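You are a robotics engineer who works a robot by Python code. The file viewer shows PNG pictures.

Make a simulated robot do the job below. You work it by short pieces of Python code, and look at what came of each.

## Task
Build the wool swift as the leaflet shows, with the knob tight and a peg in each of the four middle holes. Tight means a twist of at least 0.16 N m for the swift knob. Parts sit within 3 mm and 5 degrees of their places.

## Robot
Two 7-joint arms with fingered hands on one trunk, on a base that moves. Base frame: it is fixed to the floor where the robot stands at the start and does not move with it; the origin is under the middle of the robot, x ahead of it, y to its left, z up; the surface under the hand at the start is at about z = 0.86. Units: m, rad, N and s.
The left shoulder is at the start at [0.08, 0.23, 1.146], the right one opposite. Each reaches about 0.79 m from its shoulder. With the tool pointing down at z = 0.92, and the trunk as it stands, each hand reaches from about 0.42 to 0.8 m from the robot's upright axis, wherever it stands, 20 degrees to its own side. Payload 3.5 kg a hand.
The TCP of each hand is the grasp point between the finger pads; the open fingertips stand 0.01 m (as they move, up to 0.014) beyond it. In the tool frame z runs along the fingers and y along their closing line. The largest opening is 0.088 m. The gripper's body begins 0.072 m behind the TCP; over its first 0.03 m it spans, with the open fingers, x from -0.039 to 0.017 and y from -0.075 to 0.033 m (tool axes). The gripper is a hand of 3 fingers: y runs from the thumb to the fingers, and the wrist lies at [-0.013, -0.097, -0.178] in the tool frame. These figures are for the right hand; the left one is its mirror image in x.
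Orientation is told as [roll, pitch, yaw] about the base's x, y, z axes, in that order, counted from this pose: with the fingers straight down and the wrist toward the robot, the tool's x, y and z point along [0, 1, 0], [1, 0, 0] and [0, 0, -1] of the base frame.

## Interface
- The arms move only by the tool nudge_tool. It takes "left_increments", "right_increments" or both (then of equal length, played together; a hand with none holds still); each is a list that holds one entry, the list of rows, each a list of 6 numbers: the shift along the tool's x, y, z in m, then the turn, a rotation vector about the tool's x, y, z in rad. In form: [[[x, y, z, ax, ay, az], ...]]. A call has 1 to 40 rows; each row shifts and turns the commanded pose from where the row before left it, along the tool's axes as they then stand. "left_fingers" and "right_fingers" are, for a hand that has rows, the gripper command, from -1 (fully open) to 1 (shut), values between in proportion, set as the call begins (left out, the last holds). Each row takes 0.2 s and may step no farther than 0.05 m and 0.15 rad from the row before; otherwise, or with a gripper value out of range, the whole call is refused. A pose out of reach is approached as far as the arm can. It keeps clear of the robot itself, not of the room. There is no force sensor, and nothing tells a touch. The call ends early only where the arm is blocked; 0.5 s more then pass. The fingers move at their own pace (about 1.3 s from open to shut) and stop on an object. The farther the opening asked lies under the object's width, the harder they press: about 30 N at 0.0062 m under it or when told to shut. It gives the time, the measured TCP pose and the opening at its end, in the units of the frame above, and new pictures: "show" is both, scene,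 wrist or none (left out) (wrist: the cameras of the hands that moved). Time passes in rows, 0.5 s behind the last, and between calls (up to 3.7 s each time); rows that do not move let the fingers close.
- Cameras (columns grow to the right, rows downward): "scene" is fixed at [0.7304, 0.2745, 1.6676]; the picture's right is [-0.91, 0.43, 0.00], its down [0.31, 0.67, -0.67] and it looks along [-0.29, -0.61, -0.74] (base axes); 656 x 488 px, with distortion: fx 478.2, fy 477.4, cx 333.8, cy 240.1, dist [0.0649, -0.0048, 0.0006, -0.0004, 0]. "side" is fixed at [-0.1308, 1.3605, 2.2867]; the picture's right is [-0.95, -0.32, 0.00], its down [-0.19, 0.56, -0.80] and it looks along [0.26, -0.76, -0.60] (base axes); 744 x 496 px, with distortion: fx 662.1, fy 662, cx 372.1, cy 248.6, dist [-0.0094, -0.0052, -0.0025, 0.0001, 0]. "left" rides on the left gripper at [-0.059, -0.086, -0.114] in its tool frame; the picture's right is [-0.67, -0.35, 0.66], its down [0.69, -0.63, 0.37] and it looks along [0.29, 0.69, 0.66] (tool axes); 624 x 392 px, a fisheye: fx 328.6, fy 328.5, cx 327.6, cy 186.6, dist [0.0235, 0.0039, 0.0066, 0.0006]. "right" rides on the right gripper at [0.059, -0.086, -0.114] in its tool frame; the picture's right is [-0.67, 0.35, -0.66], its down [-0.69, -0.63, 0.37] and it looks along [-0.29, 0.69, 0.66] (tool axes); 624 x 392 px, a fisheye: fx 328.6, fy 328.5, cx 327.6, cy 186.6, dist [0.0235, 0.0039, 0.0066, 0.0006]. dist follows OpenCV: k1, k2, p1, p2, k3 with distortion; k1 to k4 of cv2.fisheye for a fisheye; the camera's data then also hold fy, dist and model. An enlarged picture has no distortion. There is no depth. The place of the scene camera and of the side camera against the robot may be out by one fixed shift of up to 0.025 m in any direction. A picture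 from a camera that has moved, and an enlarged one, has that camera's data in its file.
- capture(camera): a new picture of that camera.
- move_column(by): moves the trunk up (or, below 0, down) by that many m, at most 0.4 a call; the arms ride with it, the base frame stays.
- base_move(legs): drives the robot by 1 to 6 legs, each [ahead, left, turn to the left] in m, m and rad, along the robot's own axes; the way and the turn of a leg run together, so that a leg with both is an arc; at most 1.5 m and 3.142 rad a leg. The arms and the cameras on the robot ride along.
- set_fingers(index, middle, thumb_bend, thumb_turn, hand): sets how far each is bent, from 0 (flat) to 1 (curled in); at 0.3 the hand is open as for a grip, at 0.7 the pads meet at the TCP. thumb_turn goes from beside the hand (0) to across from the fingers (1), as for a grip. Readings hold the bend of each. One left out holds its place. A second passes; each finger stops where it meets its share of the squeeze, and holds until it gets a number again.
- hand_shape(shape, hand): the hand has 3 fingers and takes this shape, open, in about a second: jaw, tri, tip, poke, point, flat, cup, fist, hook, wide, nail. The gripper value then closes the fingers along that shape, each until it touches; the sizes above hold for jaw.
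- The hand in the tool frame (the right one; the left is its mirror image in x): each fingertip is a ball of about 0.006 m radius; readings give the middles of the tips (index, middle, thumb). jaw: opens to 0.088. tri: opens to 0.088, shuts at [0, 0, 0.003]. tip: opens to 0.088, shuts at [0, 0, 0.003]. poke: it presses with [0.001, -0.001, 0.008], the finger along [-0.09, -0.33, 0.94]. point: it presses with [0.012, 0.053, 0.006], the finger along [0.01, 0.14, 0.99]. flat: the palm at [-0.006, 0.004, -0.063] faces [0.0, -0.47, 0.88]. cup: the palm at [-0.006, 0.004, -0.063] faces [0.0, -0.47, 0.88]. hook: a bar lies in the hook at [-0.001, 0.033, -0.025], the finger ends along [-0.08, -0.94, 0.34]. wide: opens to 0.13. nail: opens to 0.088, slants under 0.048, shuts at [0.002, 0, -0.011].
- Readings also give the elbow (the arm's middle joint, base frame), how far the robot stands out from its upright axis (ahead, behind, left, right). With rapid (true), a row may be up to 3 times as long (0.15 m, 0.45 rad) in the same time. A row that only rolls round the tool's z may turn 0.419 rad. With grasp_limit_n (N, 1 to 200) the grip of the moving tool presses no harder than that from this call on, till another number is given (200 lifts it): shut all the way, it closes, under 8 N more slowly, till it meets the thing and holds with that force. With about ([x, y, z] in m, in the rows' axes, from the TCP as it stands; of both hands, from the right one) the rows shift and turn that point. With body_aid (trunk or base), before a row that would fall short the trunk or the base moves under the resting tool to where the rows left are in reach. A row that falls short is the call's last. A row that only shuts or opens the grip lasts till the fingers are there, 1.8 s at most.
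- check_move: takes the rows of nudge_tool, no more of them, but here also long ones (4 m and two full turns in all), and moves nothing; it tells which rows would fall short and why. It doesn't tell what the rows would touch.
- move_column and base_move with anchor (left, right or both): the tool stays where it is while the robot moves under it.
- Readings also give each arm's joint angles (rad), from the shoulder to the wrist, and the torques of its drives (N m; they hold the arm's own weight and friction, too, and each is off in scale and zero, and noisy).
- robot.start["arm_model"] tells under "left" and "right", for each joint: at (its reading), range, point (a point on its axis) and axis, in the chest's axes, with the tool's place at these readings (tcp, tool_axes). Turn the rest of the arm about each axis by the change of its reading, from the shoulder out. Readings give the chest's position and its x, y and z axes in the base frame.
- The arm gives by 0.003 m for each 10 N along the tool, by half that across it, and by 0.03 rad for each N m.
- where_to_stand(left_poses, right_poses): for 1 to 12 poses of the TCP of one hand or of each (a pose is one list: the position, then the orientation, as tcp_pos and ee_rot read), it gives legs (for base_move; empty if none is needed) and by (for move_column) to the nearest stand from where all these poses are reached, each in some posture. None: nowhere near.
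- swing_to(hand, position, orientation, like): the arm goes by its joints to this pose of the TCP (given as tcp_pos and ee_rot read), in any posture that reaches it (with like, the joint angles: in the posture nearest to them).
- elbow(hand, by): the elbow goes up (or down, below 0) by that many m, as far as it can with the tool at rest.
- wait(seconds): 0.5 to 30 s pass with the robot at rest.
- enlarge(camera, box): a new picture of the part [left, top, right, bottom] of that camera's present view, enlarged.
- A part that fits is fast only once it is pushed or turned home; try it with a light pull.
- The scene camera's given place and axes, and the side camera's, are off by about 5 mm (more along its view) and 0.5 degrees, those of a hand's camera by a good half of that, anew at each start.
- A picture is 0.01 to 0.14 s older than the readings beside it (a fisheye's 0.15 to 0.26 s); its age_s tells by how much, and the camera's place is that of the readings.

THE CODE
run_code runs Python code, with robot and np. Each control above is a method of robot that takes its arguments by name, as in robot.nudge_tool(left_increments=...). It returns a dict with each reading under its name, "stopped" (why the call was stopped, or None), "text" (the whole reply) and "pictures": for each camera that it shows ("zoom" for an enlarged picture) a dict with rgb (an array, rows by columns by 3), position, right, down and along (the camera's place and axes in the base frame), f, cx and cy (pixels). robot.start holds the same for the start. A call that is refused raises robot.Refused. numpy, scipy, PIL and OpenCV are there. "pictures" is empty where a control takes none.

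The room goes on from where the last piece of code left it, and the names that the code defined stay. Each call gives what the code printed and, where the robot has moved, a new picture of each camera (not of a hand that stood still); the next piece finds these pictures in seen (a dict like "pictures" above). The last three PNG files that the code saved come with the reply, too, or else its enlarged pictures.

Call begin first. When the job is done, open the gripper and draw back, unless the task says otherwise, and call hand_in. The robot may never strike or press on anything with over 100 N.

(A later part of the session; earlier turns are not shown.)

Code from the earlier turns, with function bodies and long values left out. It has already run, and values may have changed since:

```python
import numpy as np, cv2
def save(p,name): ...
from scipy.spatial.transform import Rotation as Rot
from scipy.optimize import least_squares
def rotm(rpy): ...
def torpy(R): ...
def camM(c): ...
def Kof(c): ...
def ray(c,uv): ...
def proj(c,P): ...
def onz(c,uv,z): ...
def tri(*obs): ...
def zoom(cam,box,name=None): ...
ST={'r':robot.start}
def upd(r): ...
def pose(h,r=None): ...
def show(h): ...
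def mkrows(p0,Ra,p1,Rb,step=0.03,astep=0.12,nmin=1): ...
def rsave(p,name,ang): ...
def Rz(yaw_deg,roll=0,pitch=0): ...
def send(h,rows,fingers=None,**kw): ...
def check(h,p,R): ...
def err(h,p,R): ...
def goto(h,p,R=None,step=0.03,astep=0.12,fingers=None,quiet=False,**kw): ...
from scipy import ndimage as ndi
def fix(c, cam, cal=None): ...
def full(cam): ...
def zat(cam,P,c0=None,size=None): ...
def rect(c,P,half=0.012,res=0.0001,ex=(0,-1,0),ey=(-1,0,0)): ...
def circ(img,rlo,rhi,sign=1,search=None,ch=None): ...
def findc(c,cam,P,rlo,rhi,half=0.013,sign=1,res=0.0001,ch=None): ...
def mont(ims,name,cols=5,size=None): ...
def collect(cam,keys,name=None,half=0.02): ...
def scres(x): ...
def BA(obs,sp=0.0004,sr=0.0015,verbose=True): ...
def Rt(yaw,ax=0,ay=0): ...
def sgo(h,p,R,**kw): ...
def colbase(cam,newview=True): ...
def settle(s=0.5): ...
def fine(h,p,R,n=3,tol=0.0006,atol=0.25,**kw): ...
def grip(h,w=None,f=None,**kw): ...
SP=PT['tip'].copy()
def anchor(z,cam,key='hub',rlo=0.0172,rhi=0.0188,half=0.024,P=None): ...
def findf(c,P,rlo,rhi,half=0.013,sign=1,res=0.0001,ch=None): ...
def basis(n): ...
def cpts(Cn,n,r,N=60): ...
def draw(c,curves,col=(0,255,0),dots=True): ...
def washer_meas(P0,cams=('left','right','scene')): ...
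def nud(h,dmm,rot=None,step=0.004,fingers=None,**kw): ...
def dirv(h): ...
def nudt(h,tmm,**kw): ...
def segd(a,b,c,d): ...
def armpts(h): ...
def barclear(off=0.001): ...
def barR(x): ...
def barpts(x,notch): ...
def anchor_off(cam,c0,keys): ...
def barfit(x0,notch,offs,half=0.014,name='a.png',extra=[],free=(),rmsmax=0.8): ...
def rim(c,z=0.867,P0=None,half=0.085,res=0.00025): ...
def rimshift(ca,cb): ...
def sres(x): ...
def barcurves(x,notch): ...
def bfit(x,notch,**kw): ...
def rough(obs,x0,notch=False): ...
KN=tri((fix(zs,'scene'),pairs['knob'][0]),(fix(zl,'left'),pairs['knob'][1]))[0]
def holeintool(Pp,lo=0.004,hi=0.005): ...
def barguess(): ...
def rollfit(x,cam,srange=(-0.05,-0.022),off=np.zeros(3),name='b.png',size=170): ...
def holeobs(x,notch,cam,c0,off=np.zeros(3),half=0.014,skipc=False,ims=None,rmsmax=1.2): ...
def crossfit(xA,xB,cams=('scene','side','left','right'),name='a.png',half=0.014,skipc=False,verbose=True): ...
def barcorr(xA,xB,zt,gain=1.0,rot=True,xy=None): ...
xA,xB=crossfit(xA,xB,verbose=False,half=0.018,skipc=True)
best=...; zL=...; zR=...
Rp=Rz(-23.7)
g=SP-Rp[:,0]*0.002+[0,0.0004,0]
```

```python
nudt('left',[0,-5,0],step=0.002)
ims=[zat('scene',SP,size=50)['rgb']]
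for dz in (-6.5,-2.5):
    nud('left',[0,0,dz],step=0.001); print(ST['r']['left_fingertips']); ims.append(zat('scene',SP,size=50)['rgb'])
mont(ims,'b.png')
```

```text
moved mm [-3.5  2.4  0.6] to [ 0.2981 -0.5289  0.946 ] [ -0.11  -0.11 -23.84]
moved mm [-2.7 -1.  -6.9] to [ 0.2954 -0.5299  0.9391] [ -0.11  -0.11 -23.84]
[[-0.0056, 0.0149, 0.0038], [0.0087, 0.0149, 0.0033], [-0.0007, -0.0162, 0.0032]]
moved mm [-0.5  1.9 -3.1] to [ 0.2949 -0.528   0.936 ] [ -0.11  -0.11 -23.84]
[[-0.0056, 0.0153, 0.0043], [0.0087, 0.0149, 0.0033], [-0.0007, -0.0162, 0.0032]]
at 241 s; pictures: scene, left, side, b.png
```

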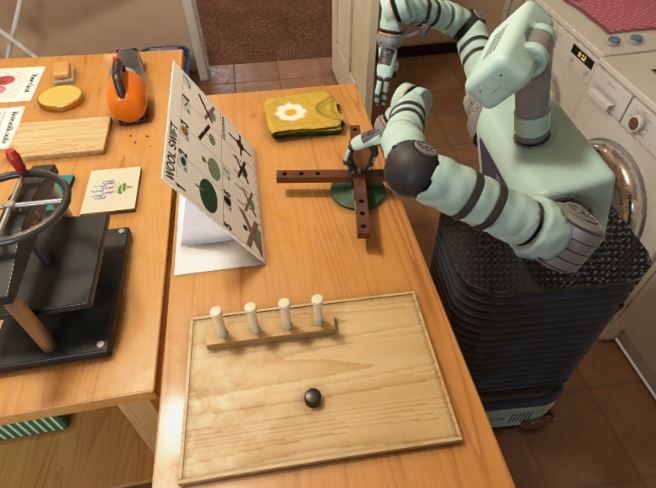

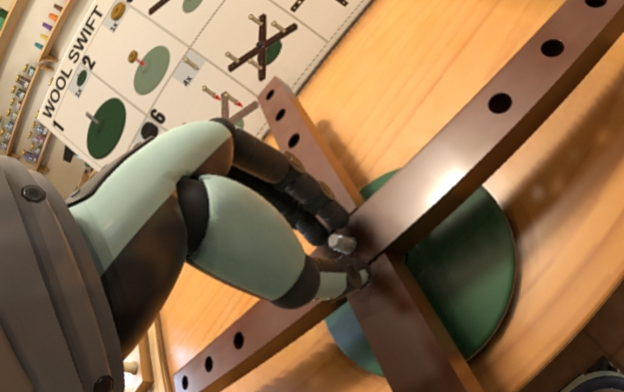

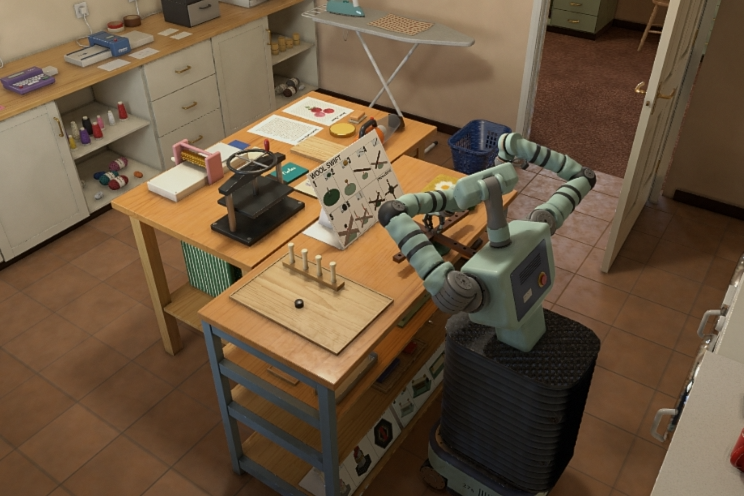

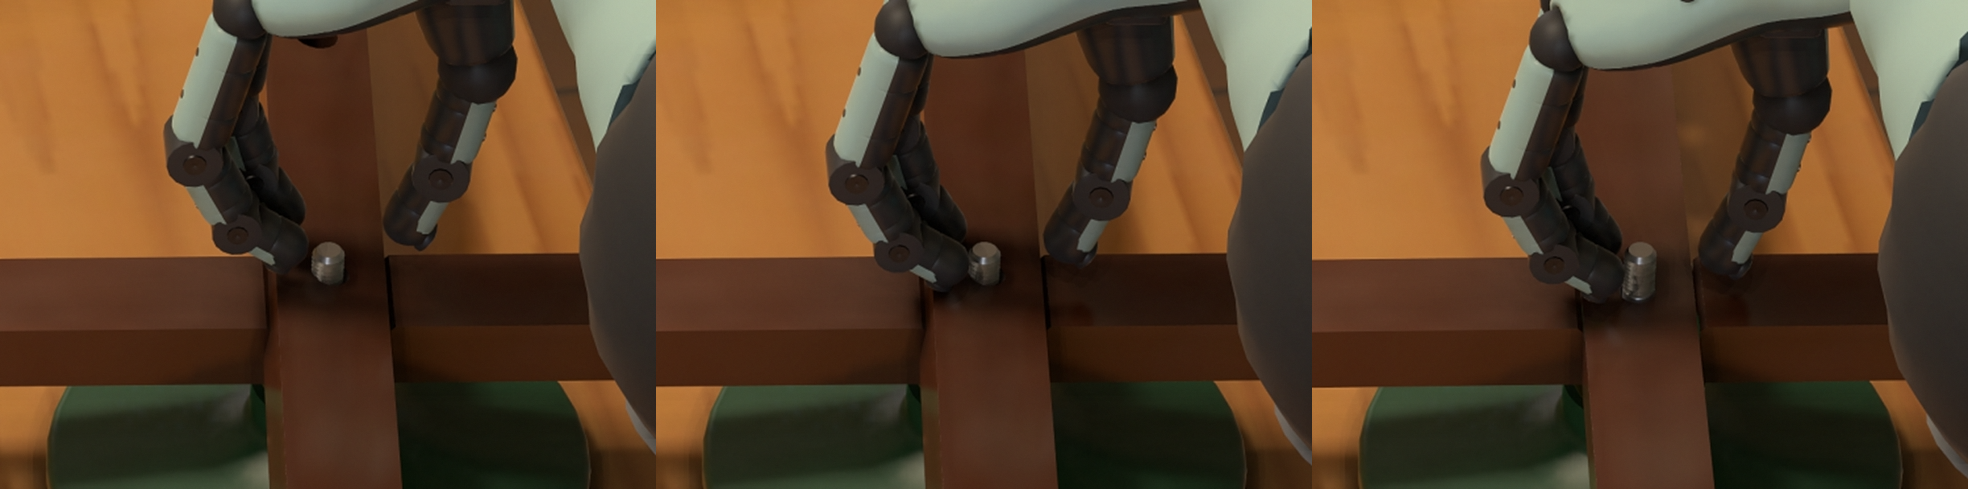

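```python
nudt('left',[0,1.5,-25],step=0.005)
sgo('left',[0.31,-0.49,1.0],Rz(-40),fingers=-0.1); settle()
xB=np.r_[xA[:3],xA[3]+np.pi/2,0,0]
xA,xB=crossfit(xA,xB,verbose=False,half=0.016,skipc=True)
mont([zat('left',SP,size=100)['rgb'],zat('scene',SP,size=50)['rgb'],zoom('right',[370,0,470,100])['rgb']],'b.png')
```

```text
moved mm [ 2.7 -2.  26.1] to [ 0.2976 -0.53    0.9621] [ -0.11  -0.11 -23.84]
err mm,deg [-2.5  0.5  0.5] [-0.27 -0.23 -0.16]
left t 244.2 pos [ 0.3075 -0.4895  1.0005] rpy [ -0.06  -0.34 -40.16] open 0.0491 q [ 2.24  0.59 -1.22  1.98  1.94 -1.84  2.13] elb [ 0.39 -0.17  1.17]
A [  0.3    0.95 -12.32] [-23.67   0.06  -0.  ]  B top [  0.47   0.63 -12.55] [66.3  -0.04 -0.  ] mouth [  0.47   0.64 -21.55] angle 89.98
at 245 s; pictures: scene, left, side, a.png, b.png
```

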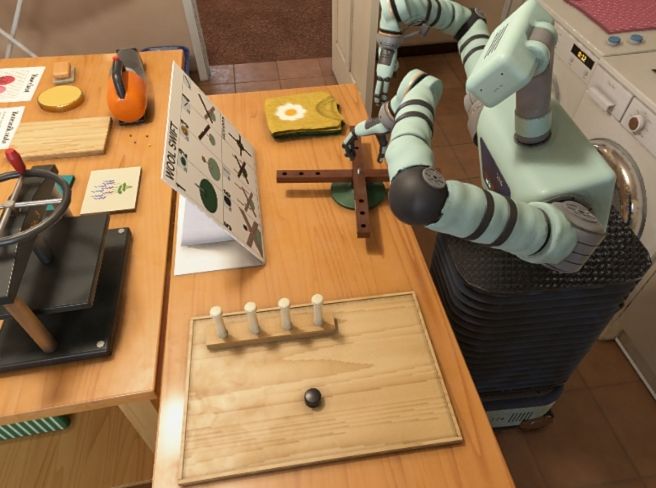

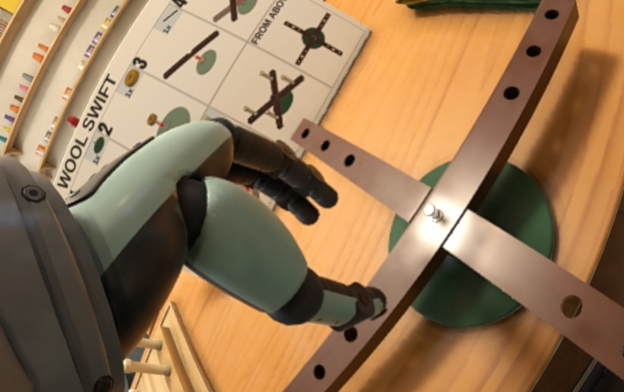

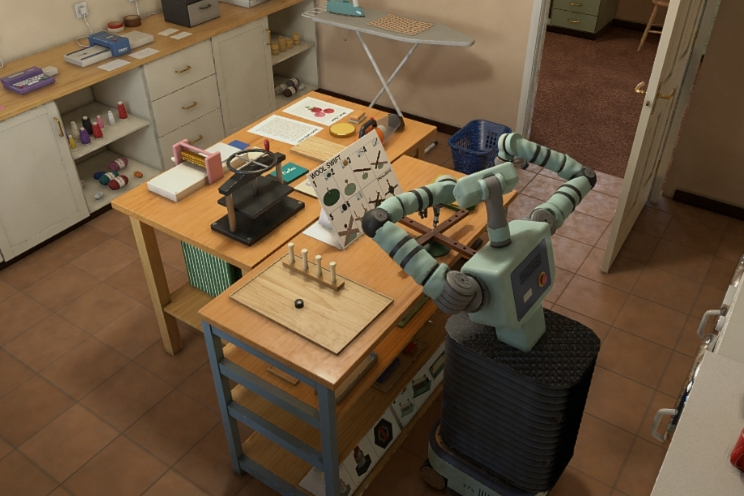

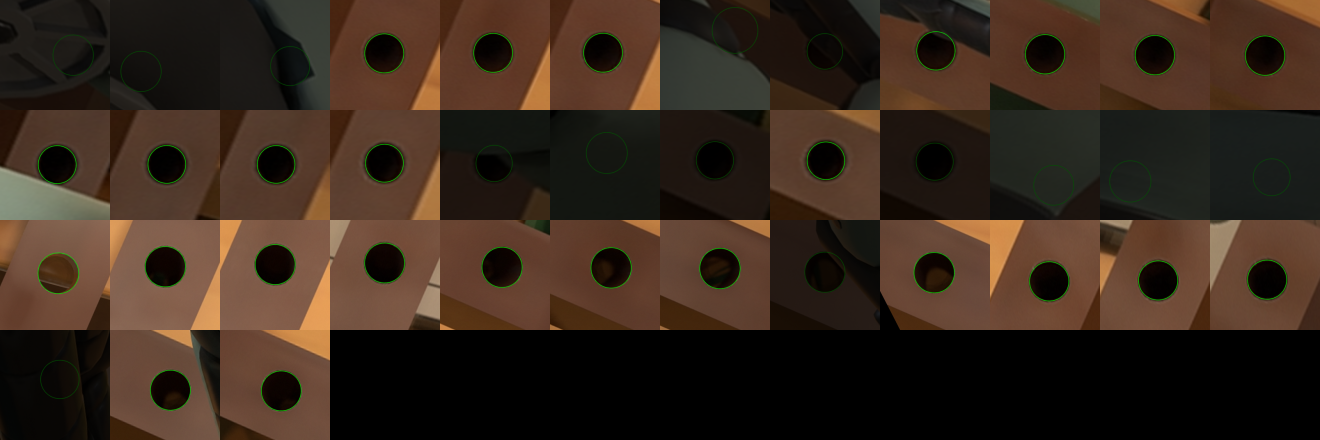

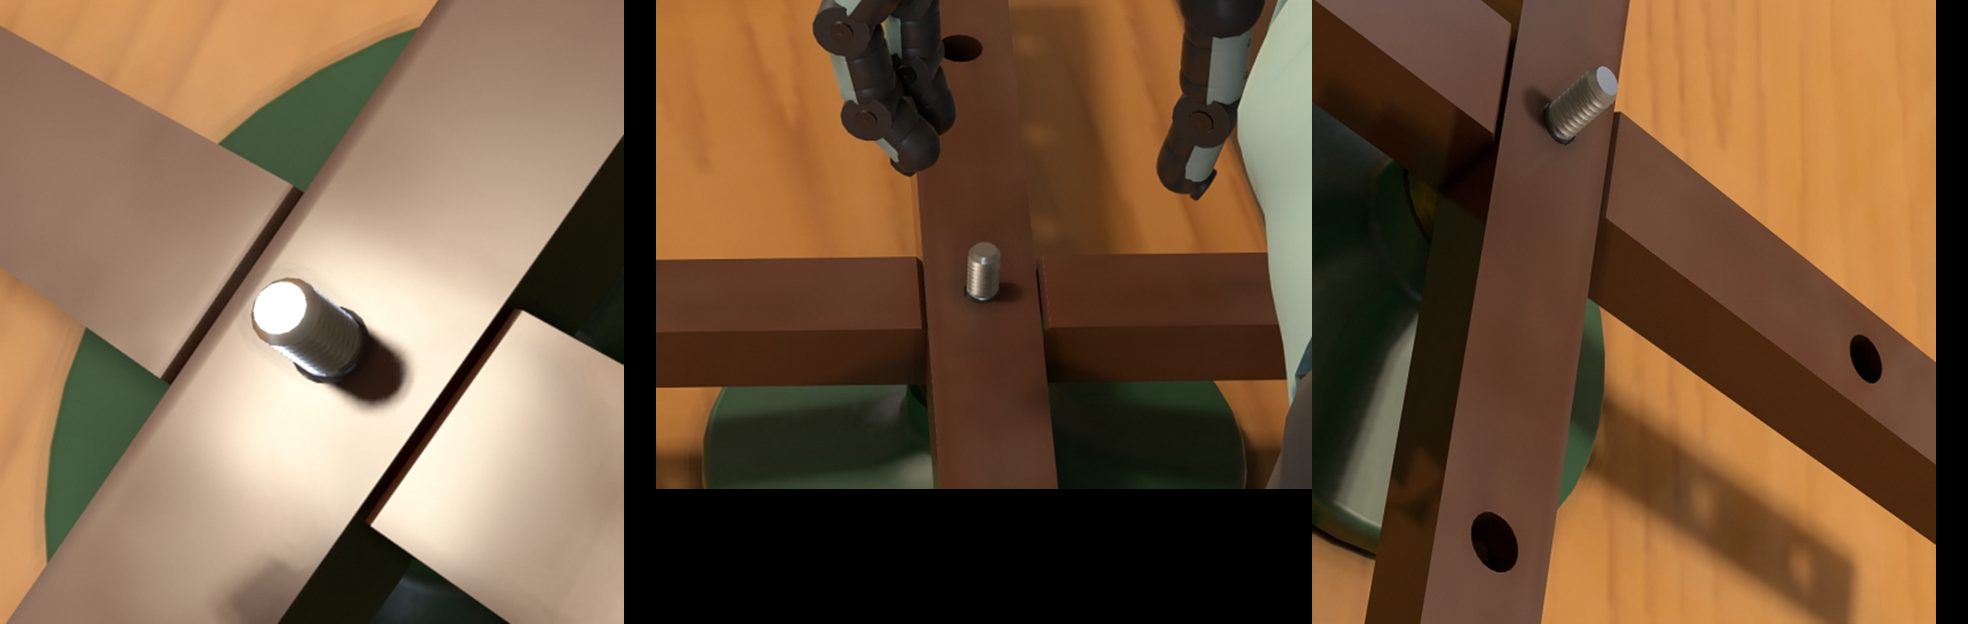

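```python
zth=zat('left',SP-[0,0,0.005],size=40); save(zth,'c.png')
sgo('left',[0.42,-0.30,1.04],Rz(-45))
sgo('left',[0.56,-0.09,1.03],Rz(-45))
sgo('left',[KN[0],KN[1],0.94],Rz(-45)); settle()
zk=zat('left',KN,size=100); zk2=zat('scene',KN,size=40); zk3=zat('side',KN,size=25)
mont([zk['rgb'],zk2['rgb'],zk3['rgb']],'a.png')
```

```text
err mm,deg [3.5 2.  0.6] [-0.04  0.36 -0.15]
left t 246.9 pos [ 0.4235 -0.298   1.0406] rpy [ -0.29   0.23 -45.15] open 0.0492 q [ 1.91  1.32 -0.9   2.18  2.13 -1.74  1.46] elb [0.387 0.052 1.128]
err mm,deg [-0.7 -2.5 -2.2] [-0.08 -0.24  0.31]
left t 249.8 pos [ 0.5593 -0.0925  1.0278] rpy [  0.11  -0.23 -44.69] open 0.0492 q [ 1.43  1.79 -0.73  1.79  2.31 -1.44  0.44] elb [0.288 0.164 1.114]
err mm,deg [-1.18  2.31  4.1 ] [ 0.24  0.16 -0.15]
left t 251.1 pos [ 0.6202 -0.0711  0.9441] rpy [  0.06   0.29 -45.15] open 0.0492 q [ 1.27  1.67 -0.78  1.61  2.19 -1.25  0.18] elb [0.317 0.153 1.079]
at 252 s; pictures: scene, left, side, c.png
```

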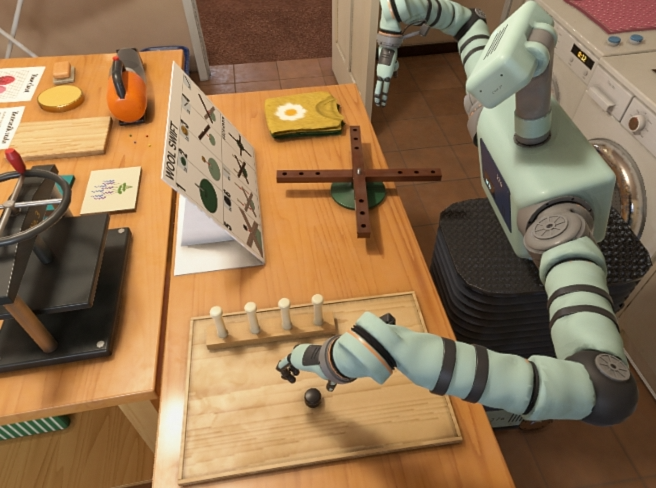

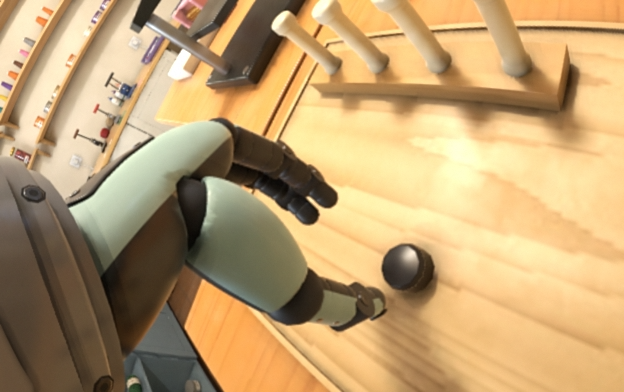

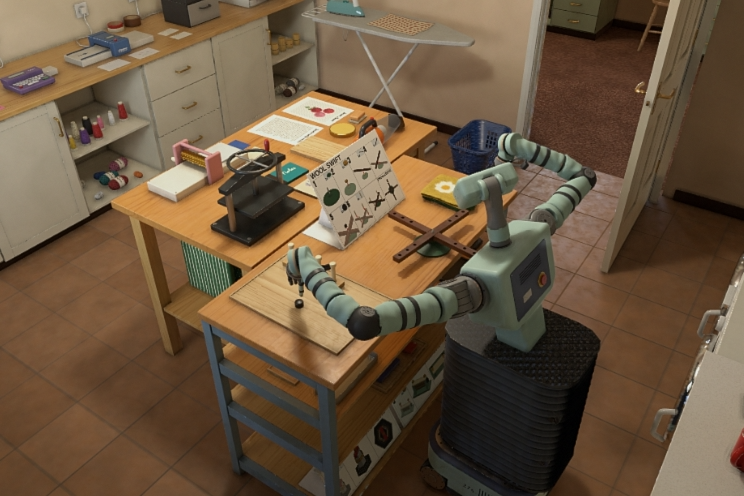

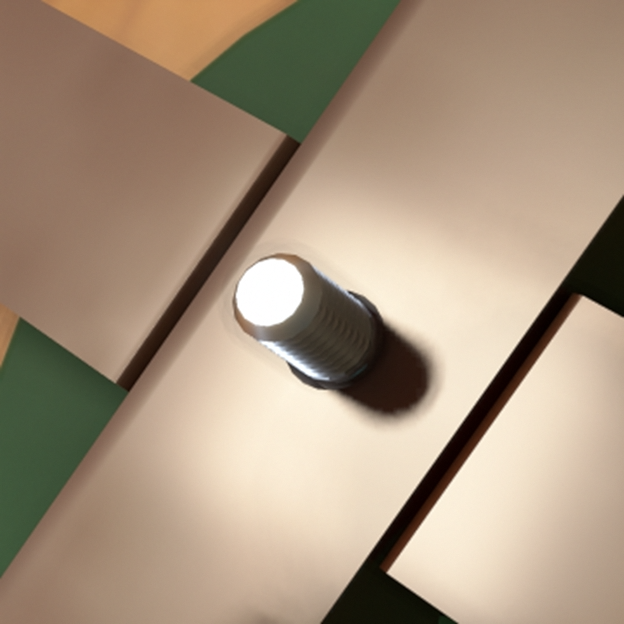

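```python
def ring(Cn,r,z,ph=0,N=12,sub=1,n=None):
    th=ph+np.arange(N+1)*2*np.pi/N; V=np.c_[r*np.cos(th),r*np.sin(th),0*th+z]
    P_=np.concatenate([V[i]+(V[i+1]-V[i])*np.arange(sub)[:,None]/sub for i in range(N)])
    if n is not None: P_=P_@Rot.align_vectors([n],[[0,0,1]])[0].as_matrix().T
    return P_+Cn
def gam(im,g=0.55): return (255*(np.asarray(im)/255.)**g).astype(np.uint8)
mont([gam(zk['rgb']),gam(zk2['rgb']),gam(zk3['rgb'])],'a.png')
K0=np.array([KN[0],KN[1],0.8678])
mont([gam(rect(fix(z_,c),K0+[0,0,0.018],0.03,0.0001)) for z_,c in((zk,'left'),(zk2,'scene'),(zk3,'side'))],'b.png')
```

```text
at 252 s; pictures: b.png
```

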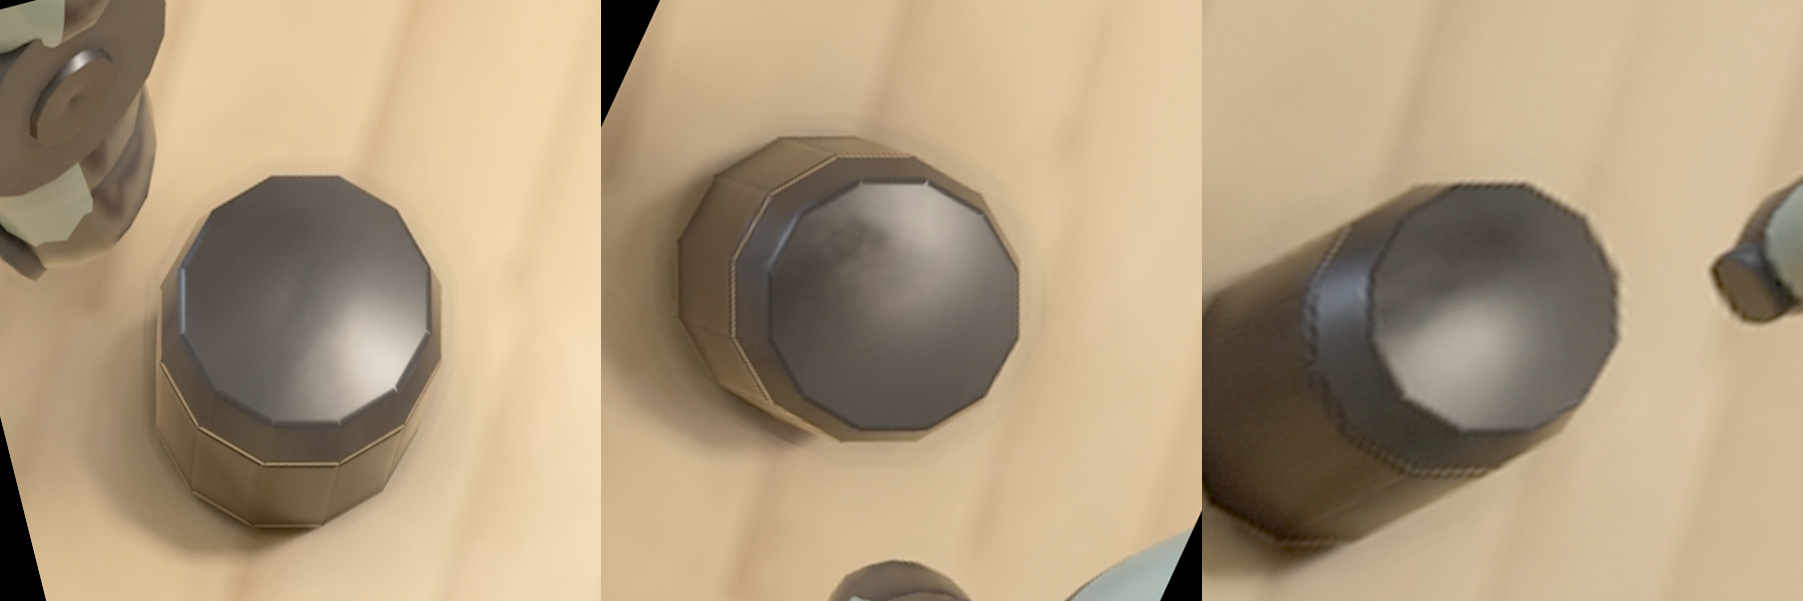

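```python
def edgefit(model,x0,cams,prior,wins=(10,6,3),free=None,minstr=1.0):
    # model(x,campos)-> pts(N,3), tangents(N,3), mask(N)
    x=np.array(x0,float); x0=x.copy()
    G=[ndi.gaussian_filter(255*(np.asarray(c['rgb']).astype(float)/255)**0.5,(0.9,0.9,0)) for c in cams]
    for w in wins:
        data=[]
        for c,g in zip(cams,G):
            Pp,T,m=model(x,c['position']); uv=proj(c,Pp); t=proj(c,Pp+T*1e-4)-uv; t/=np.linalg.norm(t,axis=1)[:,None]+1e-12; nr=np.c_[-t[:,1],t[:,0]]
            sc_=c['f']/np.mean((Pp-c['position'])@np.array(c['along']))/1000  # px per mm
            ww=max(2.0,w*0.15*sc_); ss=np.arange(-ww-1,ww+1.01,0.25); h,wd=g.shape[:2]
            m=m&(uv[:,0]>ww+2)&(uv[:,0]<wd-ww-2)&(uv[:,1]>ww+2)&(uv[:,1]<h-ww-2)
            pr=np.stack([ndi.map_coordinates(g[...,k],[uv[:,1,None]+nr[:,1,None]*ss,uv[:,0,None]+nr[:,0,None]*ss],order=1,mode='nearest') for k in range(3)],-1)
            dv=np.linalg.norm(np.gradient(pr,0.25,axis=1),axis=2)*np.exp(-0.5*(ss/ww)**2); k=dv.argmax(1); st=dv.max(1)
            m=m&(k>2)&(k<len(ss)-3)&(st>minstr)
            data.append((c,m,uv+nr*ss[k][:,None],nr,np.clip(st/8,0.15,1),sc_))
        def res(x):
            out=[(x-x0)/prior]
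            for c,m,tg,nr,wt,sc_ in data:
                Pp=model(x,c['position'])[0][m]
                if len(Pp): out.append(((proj(c,Pp)-tg[m])*nr[m]).sum(1)*wt[m]/max(0.5,0.15*sc_))
            return np.concatenate(out)
        s=least_squares(res,x,loss='cauchy',x_scale=np.minimum(prior,0.01)); x=s.x
    return x,[int(d_[1].sum()) for d_ in data],float(np.median(abs(s.fun[len(x):])))
KD=dict(rt=0.0130,rb=0.0150,hs=0.004,h=0.018)
def knobmodel(x,cp):
    # x: top centre, tilt about x,y, phase
    R=Rot.from_rotvec([x[3],x[4],0]).as_matrix()@Rot.from_rotvec([0,0,x[5]]).as_matrix(); cl=R.T@(cp-x[:3])
    th=np.radians(15+30*np.arange(13)); U=np.c_[np.cos(th),np.sin(th),0*th]; Pp=[];T=[];M=[]; fr=np.array([0.2,0.4,0.6,0.8])[:,None]
    nm=np.c_[np.cos(th+np.pi/12),np.sin(th+np.pi/12),0*th]; vis=[(cl-U[i]*KD['rb'])@nm[i]>0 for i in range(12)]
    for i in range(12):
        nc=nm[i]*2+[0,0,1]; vc=(cl-U[i]*KD['rt'])@nc>0
        for r,z,v in((KD['rt'],0,True),(KD['rb'],-KD['hs'],vc),(KD['rb'],-KD['h'],vis[i])):
            a=U[i]*r+[0,0,z]; b=U[i+1]*r+[0,0,z]; Pp.append(a+(b-a)*fr); T.append(np.tile(b-a,(4,1))/np.linalg.norm(b-a)); M+=[v]*4
        a=U[i]*KD['rb']-[0,0,KD['hs']]; b=U[i]*KD['rb']-[0,0,KD['h']]; Pp.append(a+(b-a)*fr); T.append(np.tile([0,0,1.],(4,1))); M+=[vis[i]!=vis[i-1]]*4
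    return np.concatenate(Pp)@R.T+x[:3],np.concatenate(T)@R.T,np.array(M)
def overlay(model,x,cams,name='a.png',size=None,cols=4):
    ims=[]
    for c in cams:
        Pp,_,m=model(x,c['position']); cc=dict(c); cc['rgb']=gam(c['rgb'],0.7); ims.append(draw(cc,[Pp[m]]))
    mont(ims,name,cols,size)
cams=[fix(zk,'left'),fix(zk2,'scene'),fix(zk3,'side')]
xK,n,md=edgefit(knobmodel,[0.6211,-0.0733,0.886,0,0,0],cams,np.array([.003,.003,.003,.001,.001,.2])); print(xK,n,md)
overlay(knobmodel,xK,cams)
```

```text
[ 0.6208 -0.073   0.8857  0.0189 -0.0001 -0.0124] [85, 128, 106] 0.7361984666590861
at 252 s; pictures: none, as the robot has not moved
```

```python
def edgefit(model,x0,cams,prior,wins=(10,6,3),minstr=1.0):
    x=np.array(x0,float); x0=x.copy()
    G=[ndi.gaussian_filter(255*(np.asarray(c['rgb']).astype(float)/255)**0.5,(0.9,0.9,0)) for c in cams]
    for w in wins:
        data=[]
        for c,g in zip(cams,G):
            Pp,T,m=model(x,c['position']); uv=proj(c,Pp); t=proj(c,Pp+T*1e-4)-uv; t/=np.linalg.norm(t,axis=1)[:,None]+1e-12; nr=np.c_[-t[:,1],t[:,0]]
            sc_=c['f']/np.mean((Pp-c['position'])@np.array(c['along']))/1000
            ww=max(2.0,w*0.15*sc_); ss=np.arange(-ww-1,ww+1.01,0.25); h,wd=g.shape[:2]
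            m=m&(uv[:,0]>ww+2)&(uv[:,0]<wd-ww-2)&(uv[:,1]>ww+2)&(uv[:,1]<h-ww-2)
            pr=np.stack([ndi.map_coordinates(g[...,k],[uv[:,1,None]+nr[:,1,None]*ss,uv[:,0,None]+nr[:,0,None]*ss],order=1,mode='nearest') for k in range(3)],-1)
            dv=np.linalg.norm(np.gradient(pr,0.25,axis=1),axis=2)*np.exp(-0.5*(ss/ww)**2); k=dv.argmax(1); st=dv.max(1)
            m=m&(k>2)&(k<len(ss)-3)&(st>minstr)
            data.append((c,m,uv+nr*ss[k][:,None],nr,np.clip(st/8,0.15,1),sc_))
        def res(x):
            out=[]
            for c,m,tg,nr,wt,sc_ in data:
                Pp=model(x,c['position'])[0][m]
                if len(Pp): out.append(((proj(c,Pp)-tg[m])*nr[m]).sum(1)*wt[m]/max(0.5,0.15*sc_))
            e=np.concatenate(out); k=max(1.0,w/4)
            return np.r_[(x-x0)/prior,np.sign(e)*k*np.sqrt(np.log1p((e/k)**2))]
        s=least_squares(res,x,x_scale=np.minimum(prior,0.01),max_nfev=25); x=s.x
    return x,[int(d_[1].sum()) for d_ in data],round(float(np.median(abs(s.fun[len(x):]))),2)
_mont=mont
def mont(ims,name,cols=5,size=None):
    w=max(np.asarray(i).shape[1] for i in ims)*min(cols,len(ims))
    if size is None and w>1990: size=1990//min(cols,len(ims))
    _mont(ims,name,cols,size)
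def km2(x,cp):
    KD.update(rt=x[6],rb=x[7],hs=x[8],h=x[9]); return knobmodel(x,cp)
xK,n,md=edgefit(km2,[0.6211,-0.0733,0.886,0,0,0,0.013,0.015,0.004,0.018],cams,np.array([.003,.003,.003,.001,.001,.2,.001,.001,.001,.001]),wins=(10,6,3,3)); print(xK,n,md)
overlay(km2,xK,cams); print(KD)
```

```text
[ 0.6209 -0.0728  0.8858  0.0003 -0.     -0.0017  0.0128  0.0148  0.004   0.0181] [84, 128, 108] 0.46
{'rt': np.float64(0.012768826168440677), 'rb': np.float64(0.014801801229323126), 'hs': np.float64(0.003969786385005), 'h': np.float64(0.01809840476908858)}
at 252 s; pictures: a.png
```

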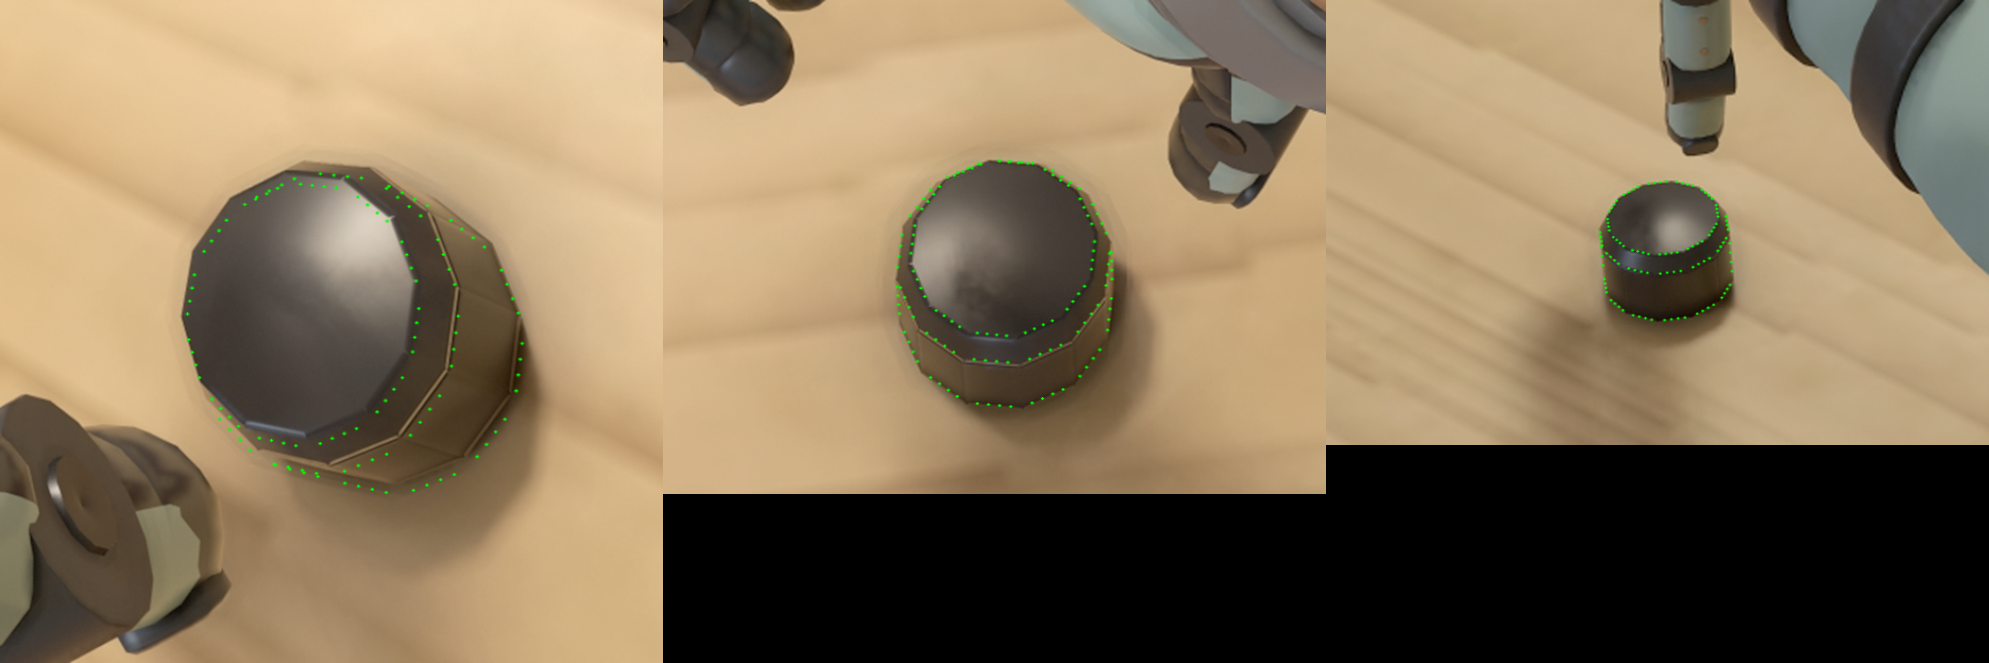

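```python
KD.update(rt=0.0129,rb=0.0149,hs=0.004,h=0.018); xK=xK[:6]
Rk=Rz(-30)
def knobL(x,prior=(.003,.003,.001,.001,.001,.1),size=130,name='a.png'):
    c=fix(zat('left',x[:3]-[0,0,0.008],size=size),'left')
    y,n,md=edgefit(knobmodel,x,[c],np.array(prior),wins=(16,10,6,3)); overlay(knobmodel,y,[c],name); p,R=pose('left')
    e=R.T@(y[:3]-p); ax=R.T@Rot.from_rotvec([y[3],y[4],0]).apply([0,0,1]); print('knob top in tool mm',(e*1000).round(2),'axis tilt deg',np.degrees(ax[:2]).round(2),'phase',np.degrees(y[5]).round(1),n,md); return y,e
g=xK[:3]-Rk[:,0]*0.001
goto('left',[g[0],g[1],0.90],Rk,step=0.01); settle()
y,e=knobL(xK)
nudt('left',[(e[0]*1000-1)*.8,e[1]*1000*.8,e[2]*1000+6],step=0.004)
y,e=knobL(xK); print(ST['r']['left_fingertips'])
```

```text
err mm,deg [-0.36 -0.8  -2.6 ] [-0.17  0.16 -0.02]
left t 253.0 pos [ 0.62   -0.0745  0.8974] rpy [ -0.23   0.06 -30.02] open 0.0492 q [ 1.2   1.69 -0.85  1.75  1.87 -1.08  0.56] elb [0.31  0.158 1.077]
knob top in tool mm [ 2.54  1.49 12.51] axis tilt deg [-0.22 -0.03] phase -0.7 [104] 0.47
moved mm [  0.9   1.8 -18.6] to [ 0.621  -0.0726  0.8788] [ -0.23   0.06 -30.02]
knob top in tool mm [ 0.04  1.74 -7.15] axis tilt deg [-0.25 -0.03] phase -1.4 [104] 0.68
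[[-0.0052, 0.0297, 0.0033], [0.0081, 0.0299, 0.0029], [0.0, -0.031, 0.0023]]
at 255 s; pictures: scene, left, side, a.png
```

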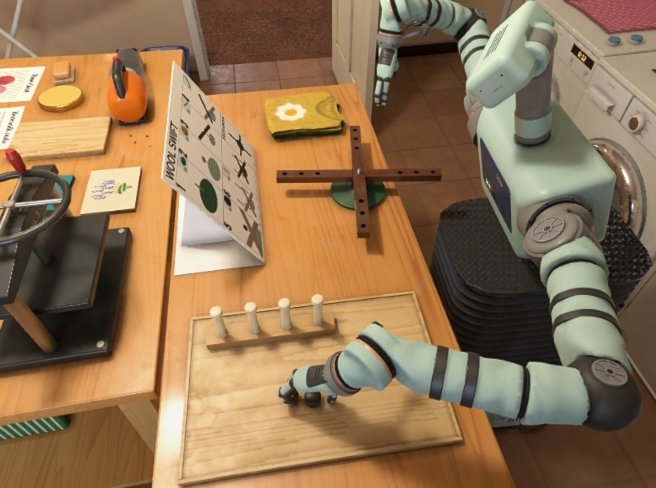

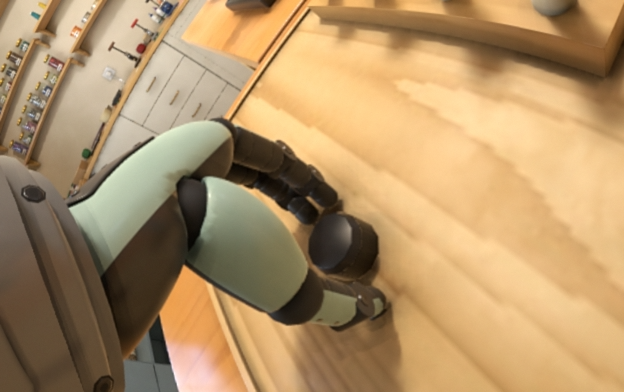

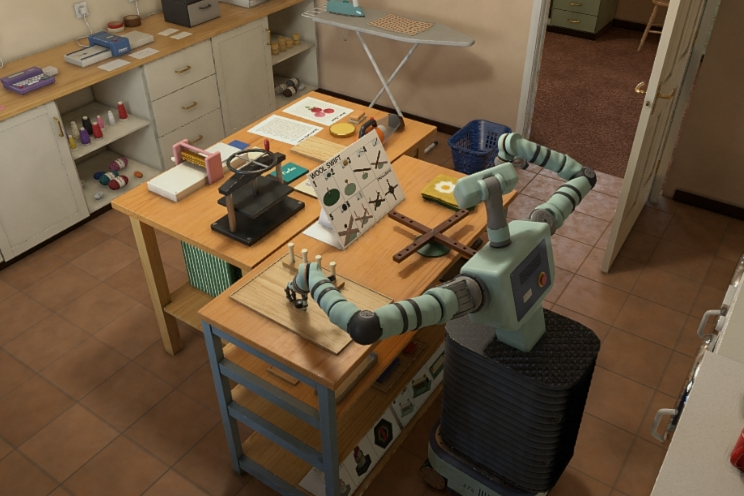

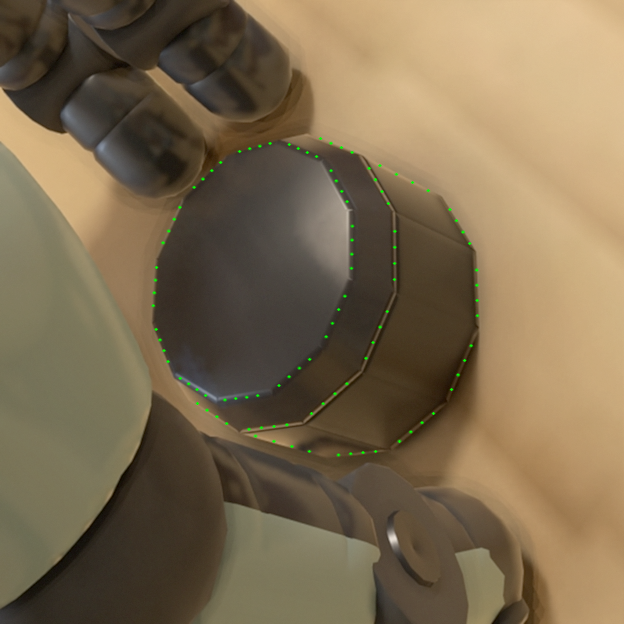

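```python
nudt('left',[-0.8,1.2,-1.0],step=0.002)
grip('left',f=1,grasp_limit_n=15); settle()
nud('left',[0,0,30],step=0.006); print(ST['r']['left_fingertips'])
def knobguess(e=(0.001,0.0005,-0.006),dph=30):
    p,R=pose('left'); return np.r_[p+R@np.array(e),0,0,np.radians(np.degrees(ST['r']['left_ee_rot'][2])+dph)]
y,e=knobL(knobguess(),prior=(.003,.003,.002,.06,.06,.1),name='a.png')
cams=[fix(zat('scene',y[:3],size=40),'scene'),fix(zat('side',y[:3],size=25),'side')]
y2,n,md=edgefit(knobmodel,y,cams,np.array([.003,.003,.003,.06,.06,.1])); print(y,y2,n,md); overlay(knobmodel,y2,cams,'b.png')
```

```text
moved mm [1.6 0.4 0.9] to [ 0.6226 -0.0722  0.8797] [ -0.23   0.06 -30.02]
open 0.0236 bend [0.61, 0.62, 0.57, 1.0] tips [[-0.0062, 0.0161, 0.0029], [0.009, 0.014, 0.0032], [-0.0003, -0.0233, 0.0026]]
moved mm [ 1.5 -2.5 28.8] to [ 0.624  -0.0748  0.9086] [ -0.23   0.06 -30.02]
[[-0.0062, 0.0161, 0.0029], [0.0089, 0.014, 0.0033], [-0.0007, -0.0189, 0.0034]]
knob top in tool mm [ 1.11 -1.36 -6.67] axis tilt deg [-1.58  1.1 ] phase 2.2 [99] 0.32
[ 0.6234 -0.0731  0.9153  0.0306  0.0057  0.0386] [ 0.6223 -0.0746  0.9154  0.0275  0.0218  0.035 ] [105, 100] 0.42
at 260 s; pictures: scene, left, side, a.png, b.png
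```

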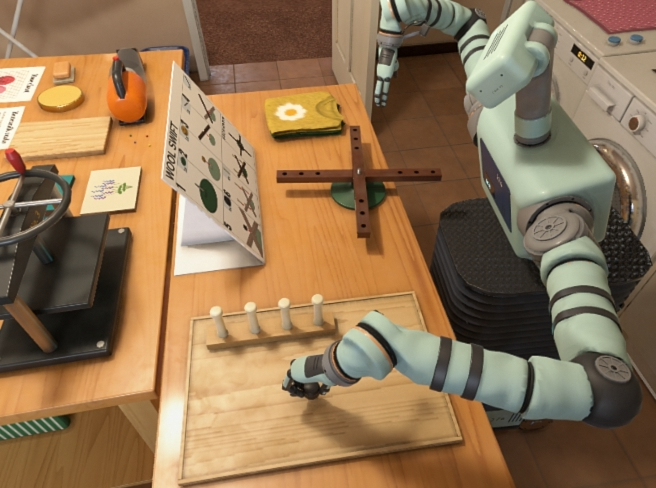

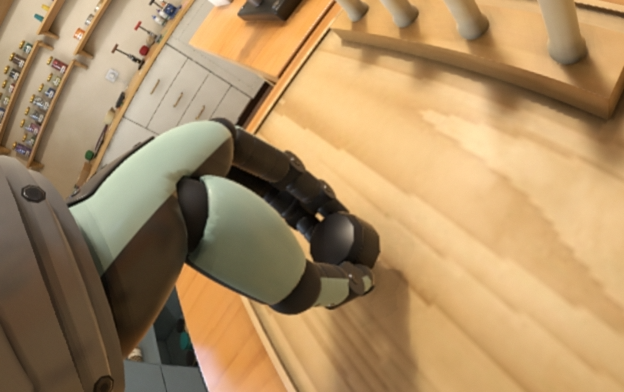

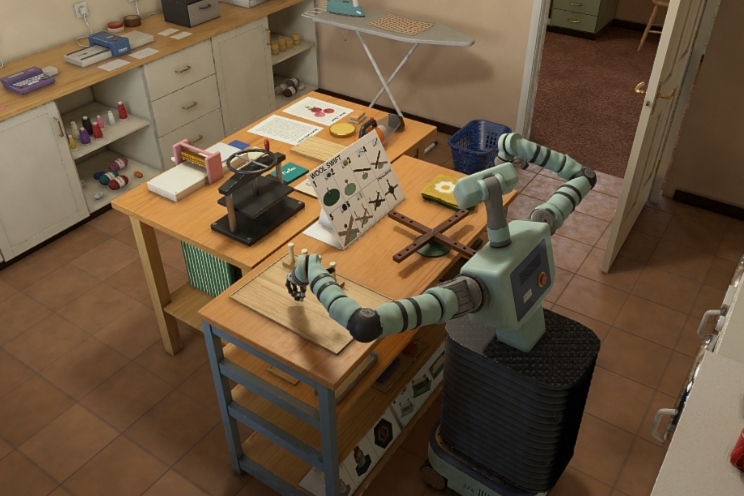

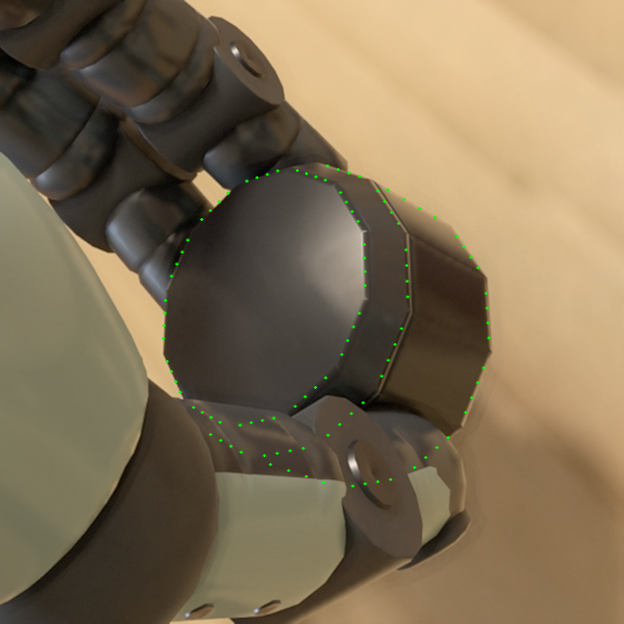

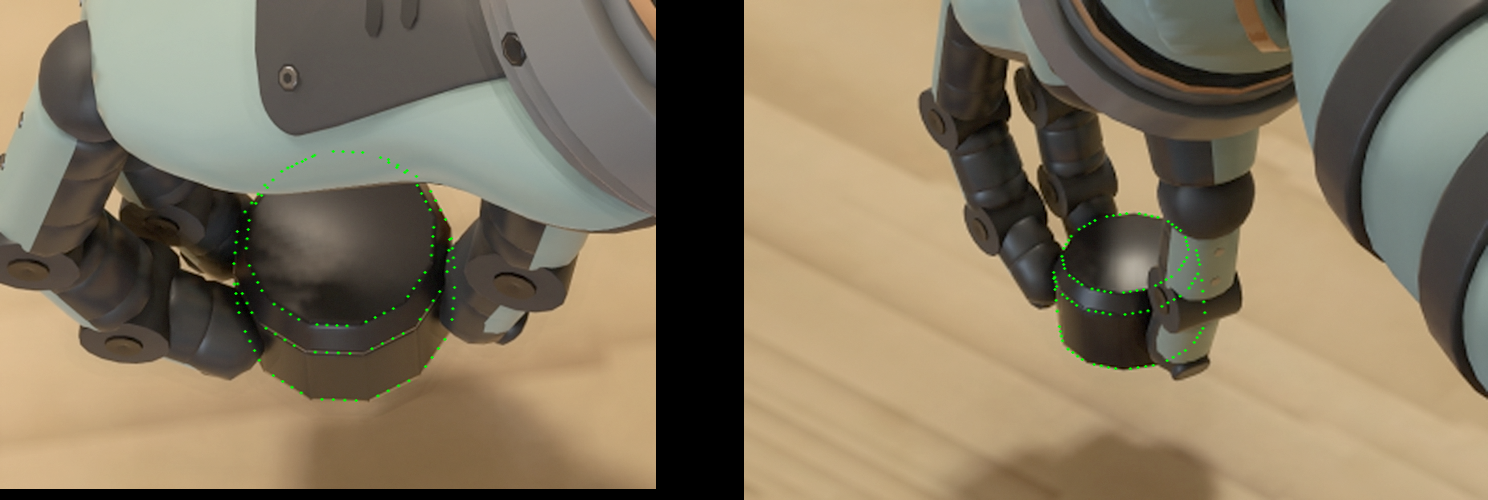

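```python
sgo('right',[0.19,-0.69,0.985],Rt(40,20,0))
sgo('left',[0.60,-0.075,1.02],Rz(-35),step=0.02)
sgo('left',[0.42,-0.30,1.03],Rz(-35))
sgo('left',[SP[0],SP[1]+0.01,1.0],Rz(-25),step=0.025)
sgo('left',[SP[0],SP[1],0.962],Rz(-25),step=0.008); settle()
def camfit(cam,bars,name=None):
    # anchor a hand camera on the known holes of the cross
    c0=full(cam); ims=[]; obs=[]
    for x,notch in bars:
        Pp=barpts(x,notch); obs+=[(Pp[i],o,d_) for _,i,o,d_ in holeobs(x,notch,cam,c0,skipc=True,ims=ims)]
    def res(q): return np.r_[np.concatenate([np.cross(P_-o-q[:3],d_+np.cross(q[3:],d_)) for P_,o,d_ in obs]+[np.zeros(0)])/0.00015,q/np.array([.001]*3+[.002]*3)]
    s=least_squares(res,np.zeros(6),loss='soft_l1',x_scale=0.001); print(' camfit',cam,len(obs),(s.x*1000).round(2),'rms',np.sqrt(np.mean(s.fun**2)).round(2))
    if name: mont(ims,name,12,100)
    return s.x
def applyq(c,q):
    c=dict(c); c['position']=c['position']+q[:3]; Rq=Rot.from_rotvec(q[3:]).as_matrix()
    for k in('right','down','along'): c[k]=Rq@c[k]
    return c
def knobmeas(x,camsn=('left','right','scene'),prior=(.003,.003,.003,.04,.04,.15),wins=(16,10,6,3),name='a.png',anch=True):
    cams=[]
    for cam in camsn:
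        c=fix(zat(cam,x[:3]-[0,0,0.012],size={'left':130,'right':100,'scene':45,'side':28}[cam]),cam)
        if cam in('left','right') and anch: c=applyq(c,camfit(cam,[(xA,True),(xB,False)]))
        cams.append(c)
    y,n,md=edgefit(knobmodel,x,cams,np.array(prior),wins=wins)
    ax=Rot.from_rotvec([y[3],y[4],0]).apply([0,0,1]); bot=y[:3]-ax*0.018
    print('knob bottom rel tip mm',((bot-SP)*1000).round(2),'tilt deg',np.degrees(y[3:5]).round(2),'phase',np.degrees(y[5]).round(1),n,md)
    ims=[]
    for c in cams:
        Pp,_,m=knobmodel(y,c['position']); cc=dict(c); cc['rgb']=gam(c['rgb'],0.7); cc['rgb']=draw(cc,[Pp[m]]); ims.append(draw(cc,[cpts(SP,[0,0,1],0.003,12),cpts(SP-[0,0,0.0125],[0,0,1],0.004,16)],(255,0,0)))
    if name: mont(ims,name)
    return y
x0=knobguess((0.0011,-0.0014,-0.0067),32); x0[3:5]=[0.03,0.01]
xK=knobmeas(x0)
```

```text
err mm,deg [-0.3 -0.1 -0.9] [-0.14  0.25 -0.08]
right t 261.7 pos [ 0.1897 -0.6901  0.9841] rpy [ 0.06 20.28 39.94] open 0.088 q [-0.68  1.87  1.39  2.12  2.66 -1.77  0.26] elb [-0.089 -0.806  1.124]
err mm,deg [-0.6 -0.1  2.2] [-0.11  0.15 -0.12]
left t 263.4 pos [ 0.5994 -0.0751  1.0222] rpy [ -0.17   0.06 -35.12] open 0.0189 q [ 1.42  1.72 -0.73  1.68  2.18 -1.48  0.56] elb [0.309 0.155 1.105]
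err mm,deg [ 1.2 -1.7 -3.2] [ 0.3  -0.07  0.22]
left t 265.8 pos [ 0.4212 -0.3017  1.0268] rpy [  0.29   0.11 -34.78] open 0.0189 q [ 1.92  1.26 -0.95  2.24  2.07 -1.85  1.76] elb [0.392 0.039 1.133]
err mm,deg [-0.37  0.78 -0.6 ] [-0.14 -0.44 -0.21]
left t 268.7 pos [ 0.3017 -0.5187  0.9994] rpy [  0.06  -0.46 -25.21] open 0.0186 q [ 2.33  0.44 -1.29  1.8   2.04 -1.97  2.41] elb [ 0.364 -0.215  1.186]
err mm,deg [-0.77  0.58  1.9 ] [0.23 0.08 0.36]
left t 270.2 pos [ 0.3013 -0.5289  0.9639] rpy [  0.17   0.17 -24.64] open 0.0186 q [ 2.28  0.38 -1.34  1.8   1.96 -1.93  2.44] elb [ 0.364 -0.232  1.167]
 camfit left 8 [-0.26  0.42  0.22  0.67  0.59 -0.51] rms 0.18
 camfit right 5 [ 0.3  -0.34  0.33  0.08  0.31  2.75] rms 0.37
knob bottom rel tip mm [-1.23 -0.04 18.36] tilt deg [2.69 0.28] phase 10.5 [95, 88, 106] 0.63
at 271 s; pictures: scene, right, left, side, a.png
```

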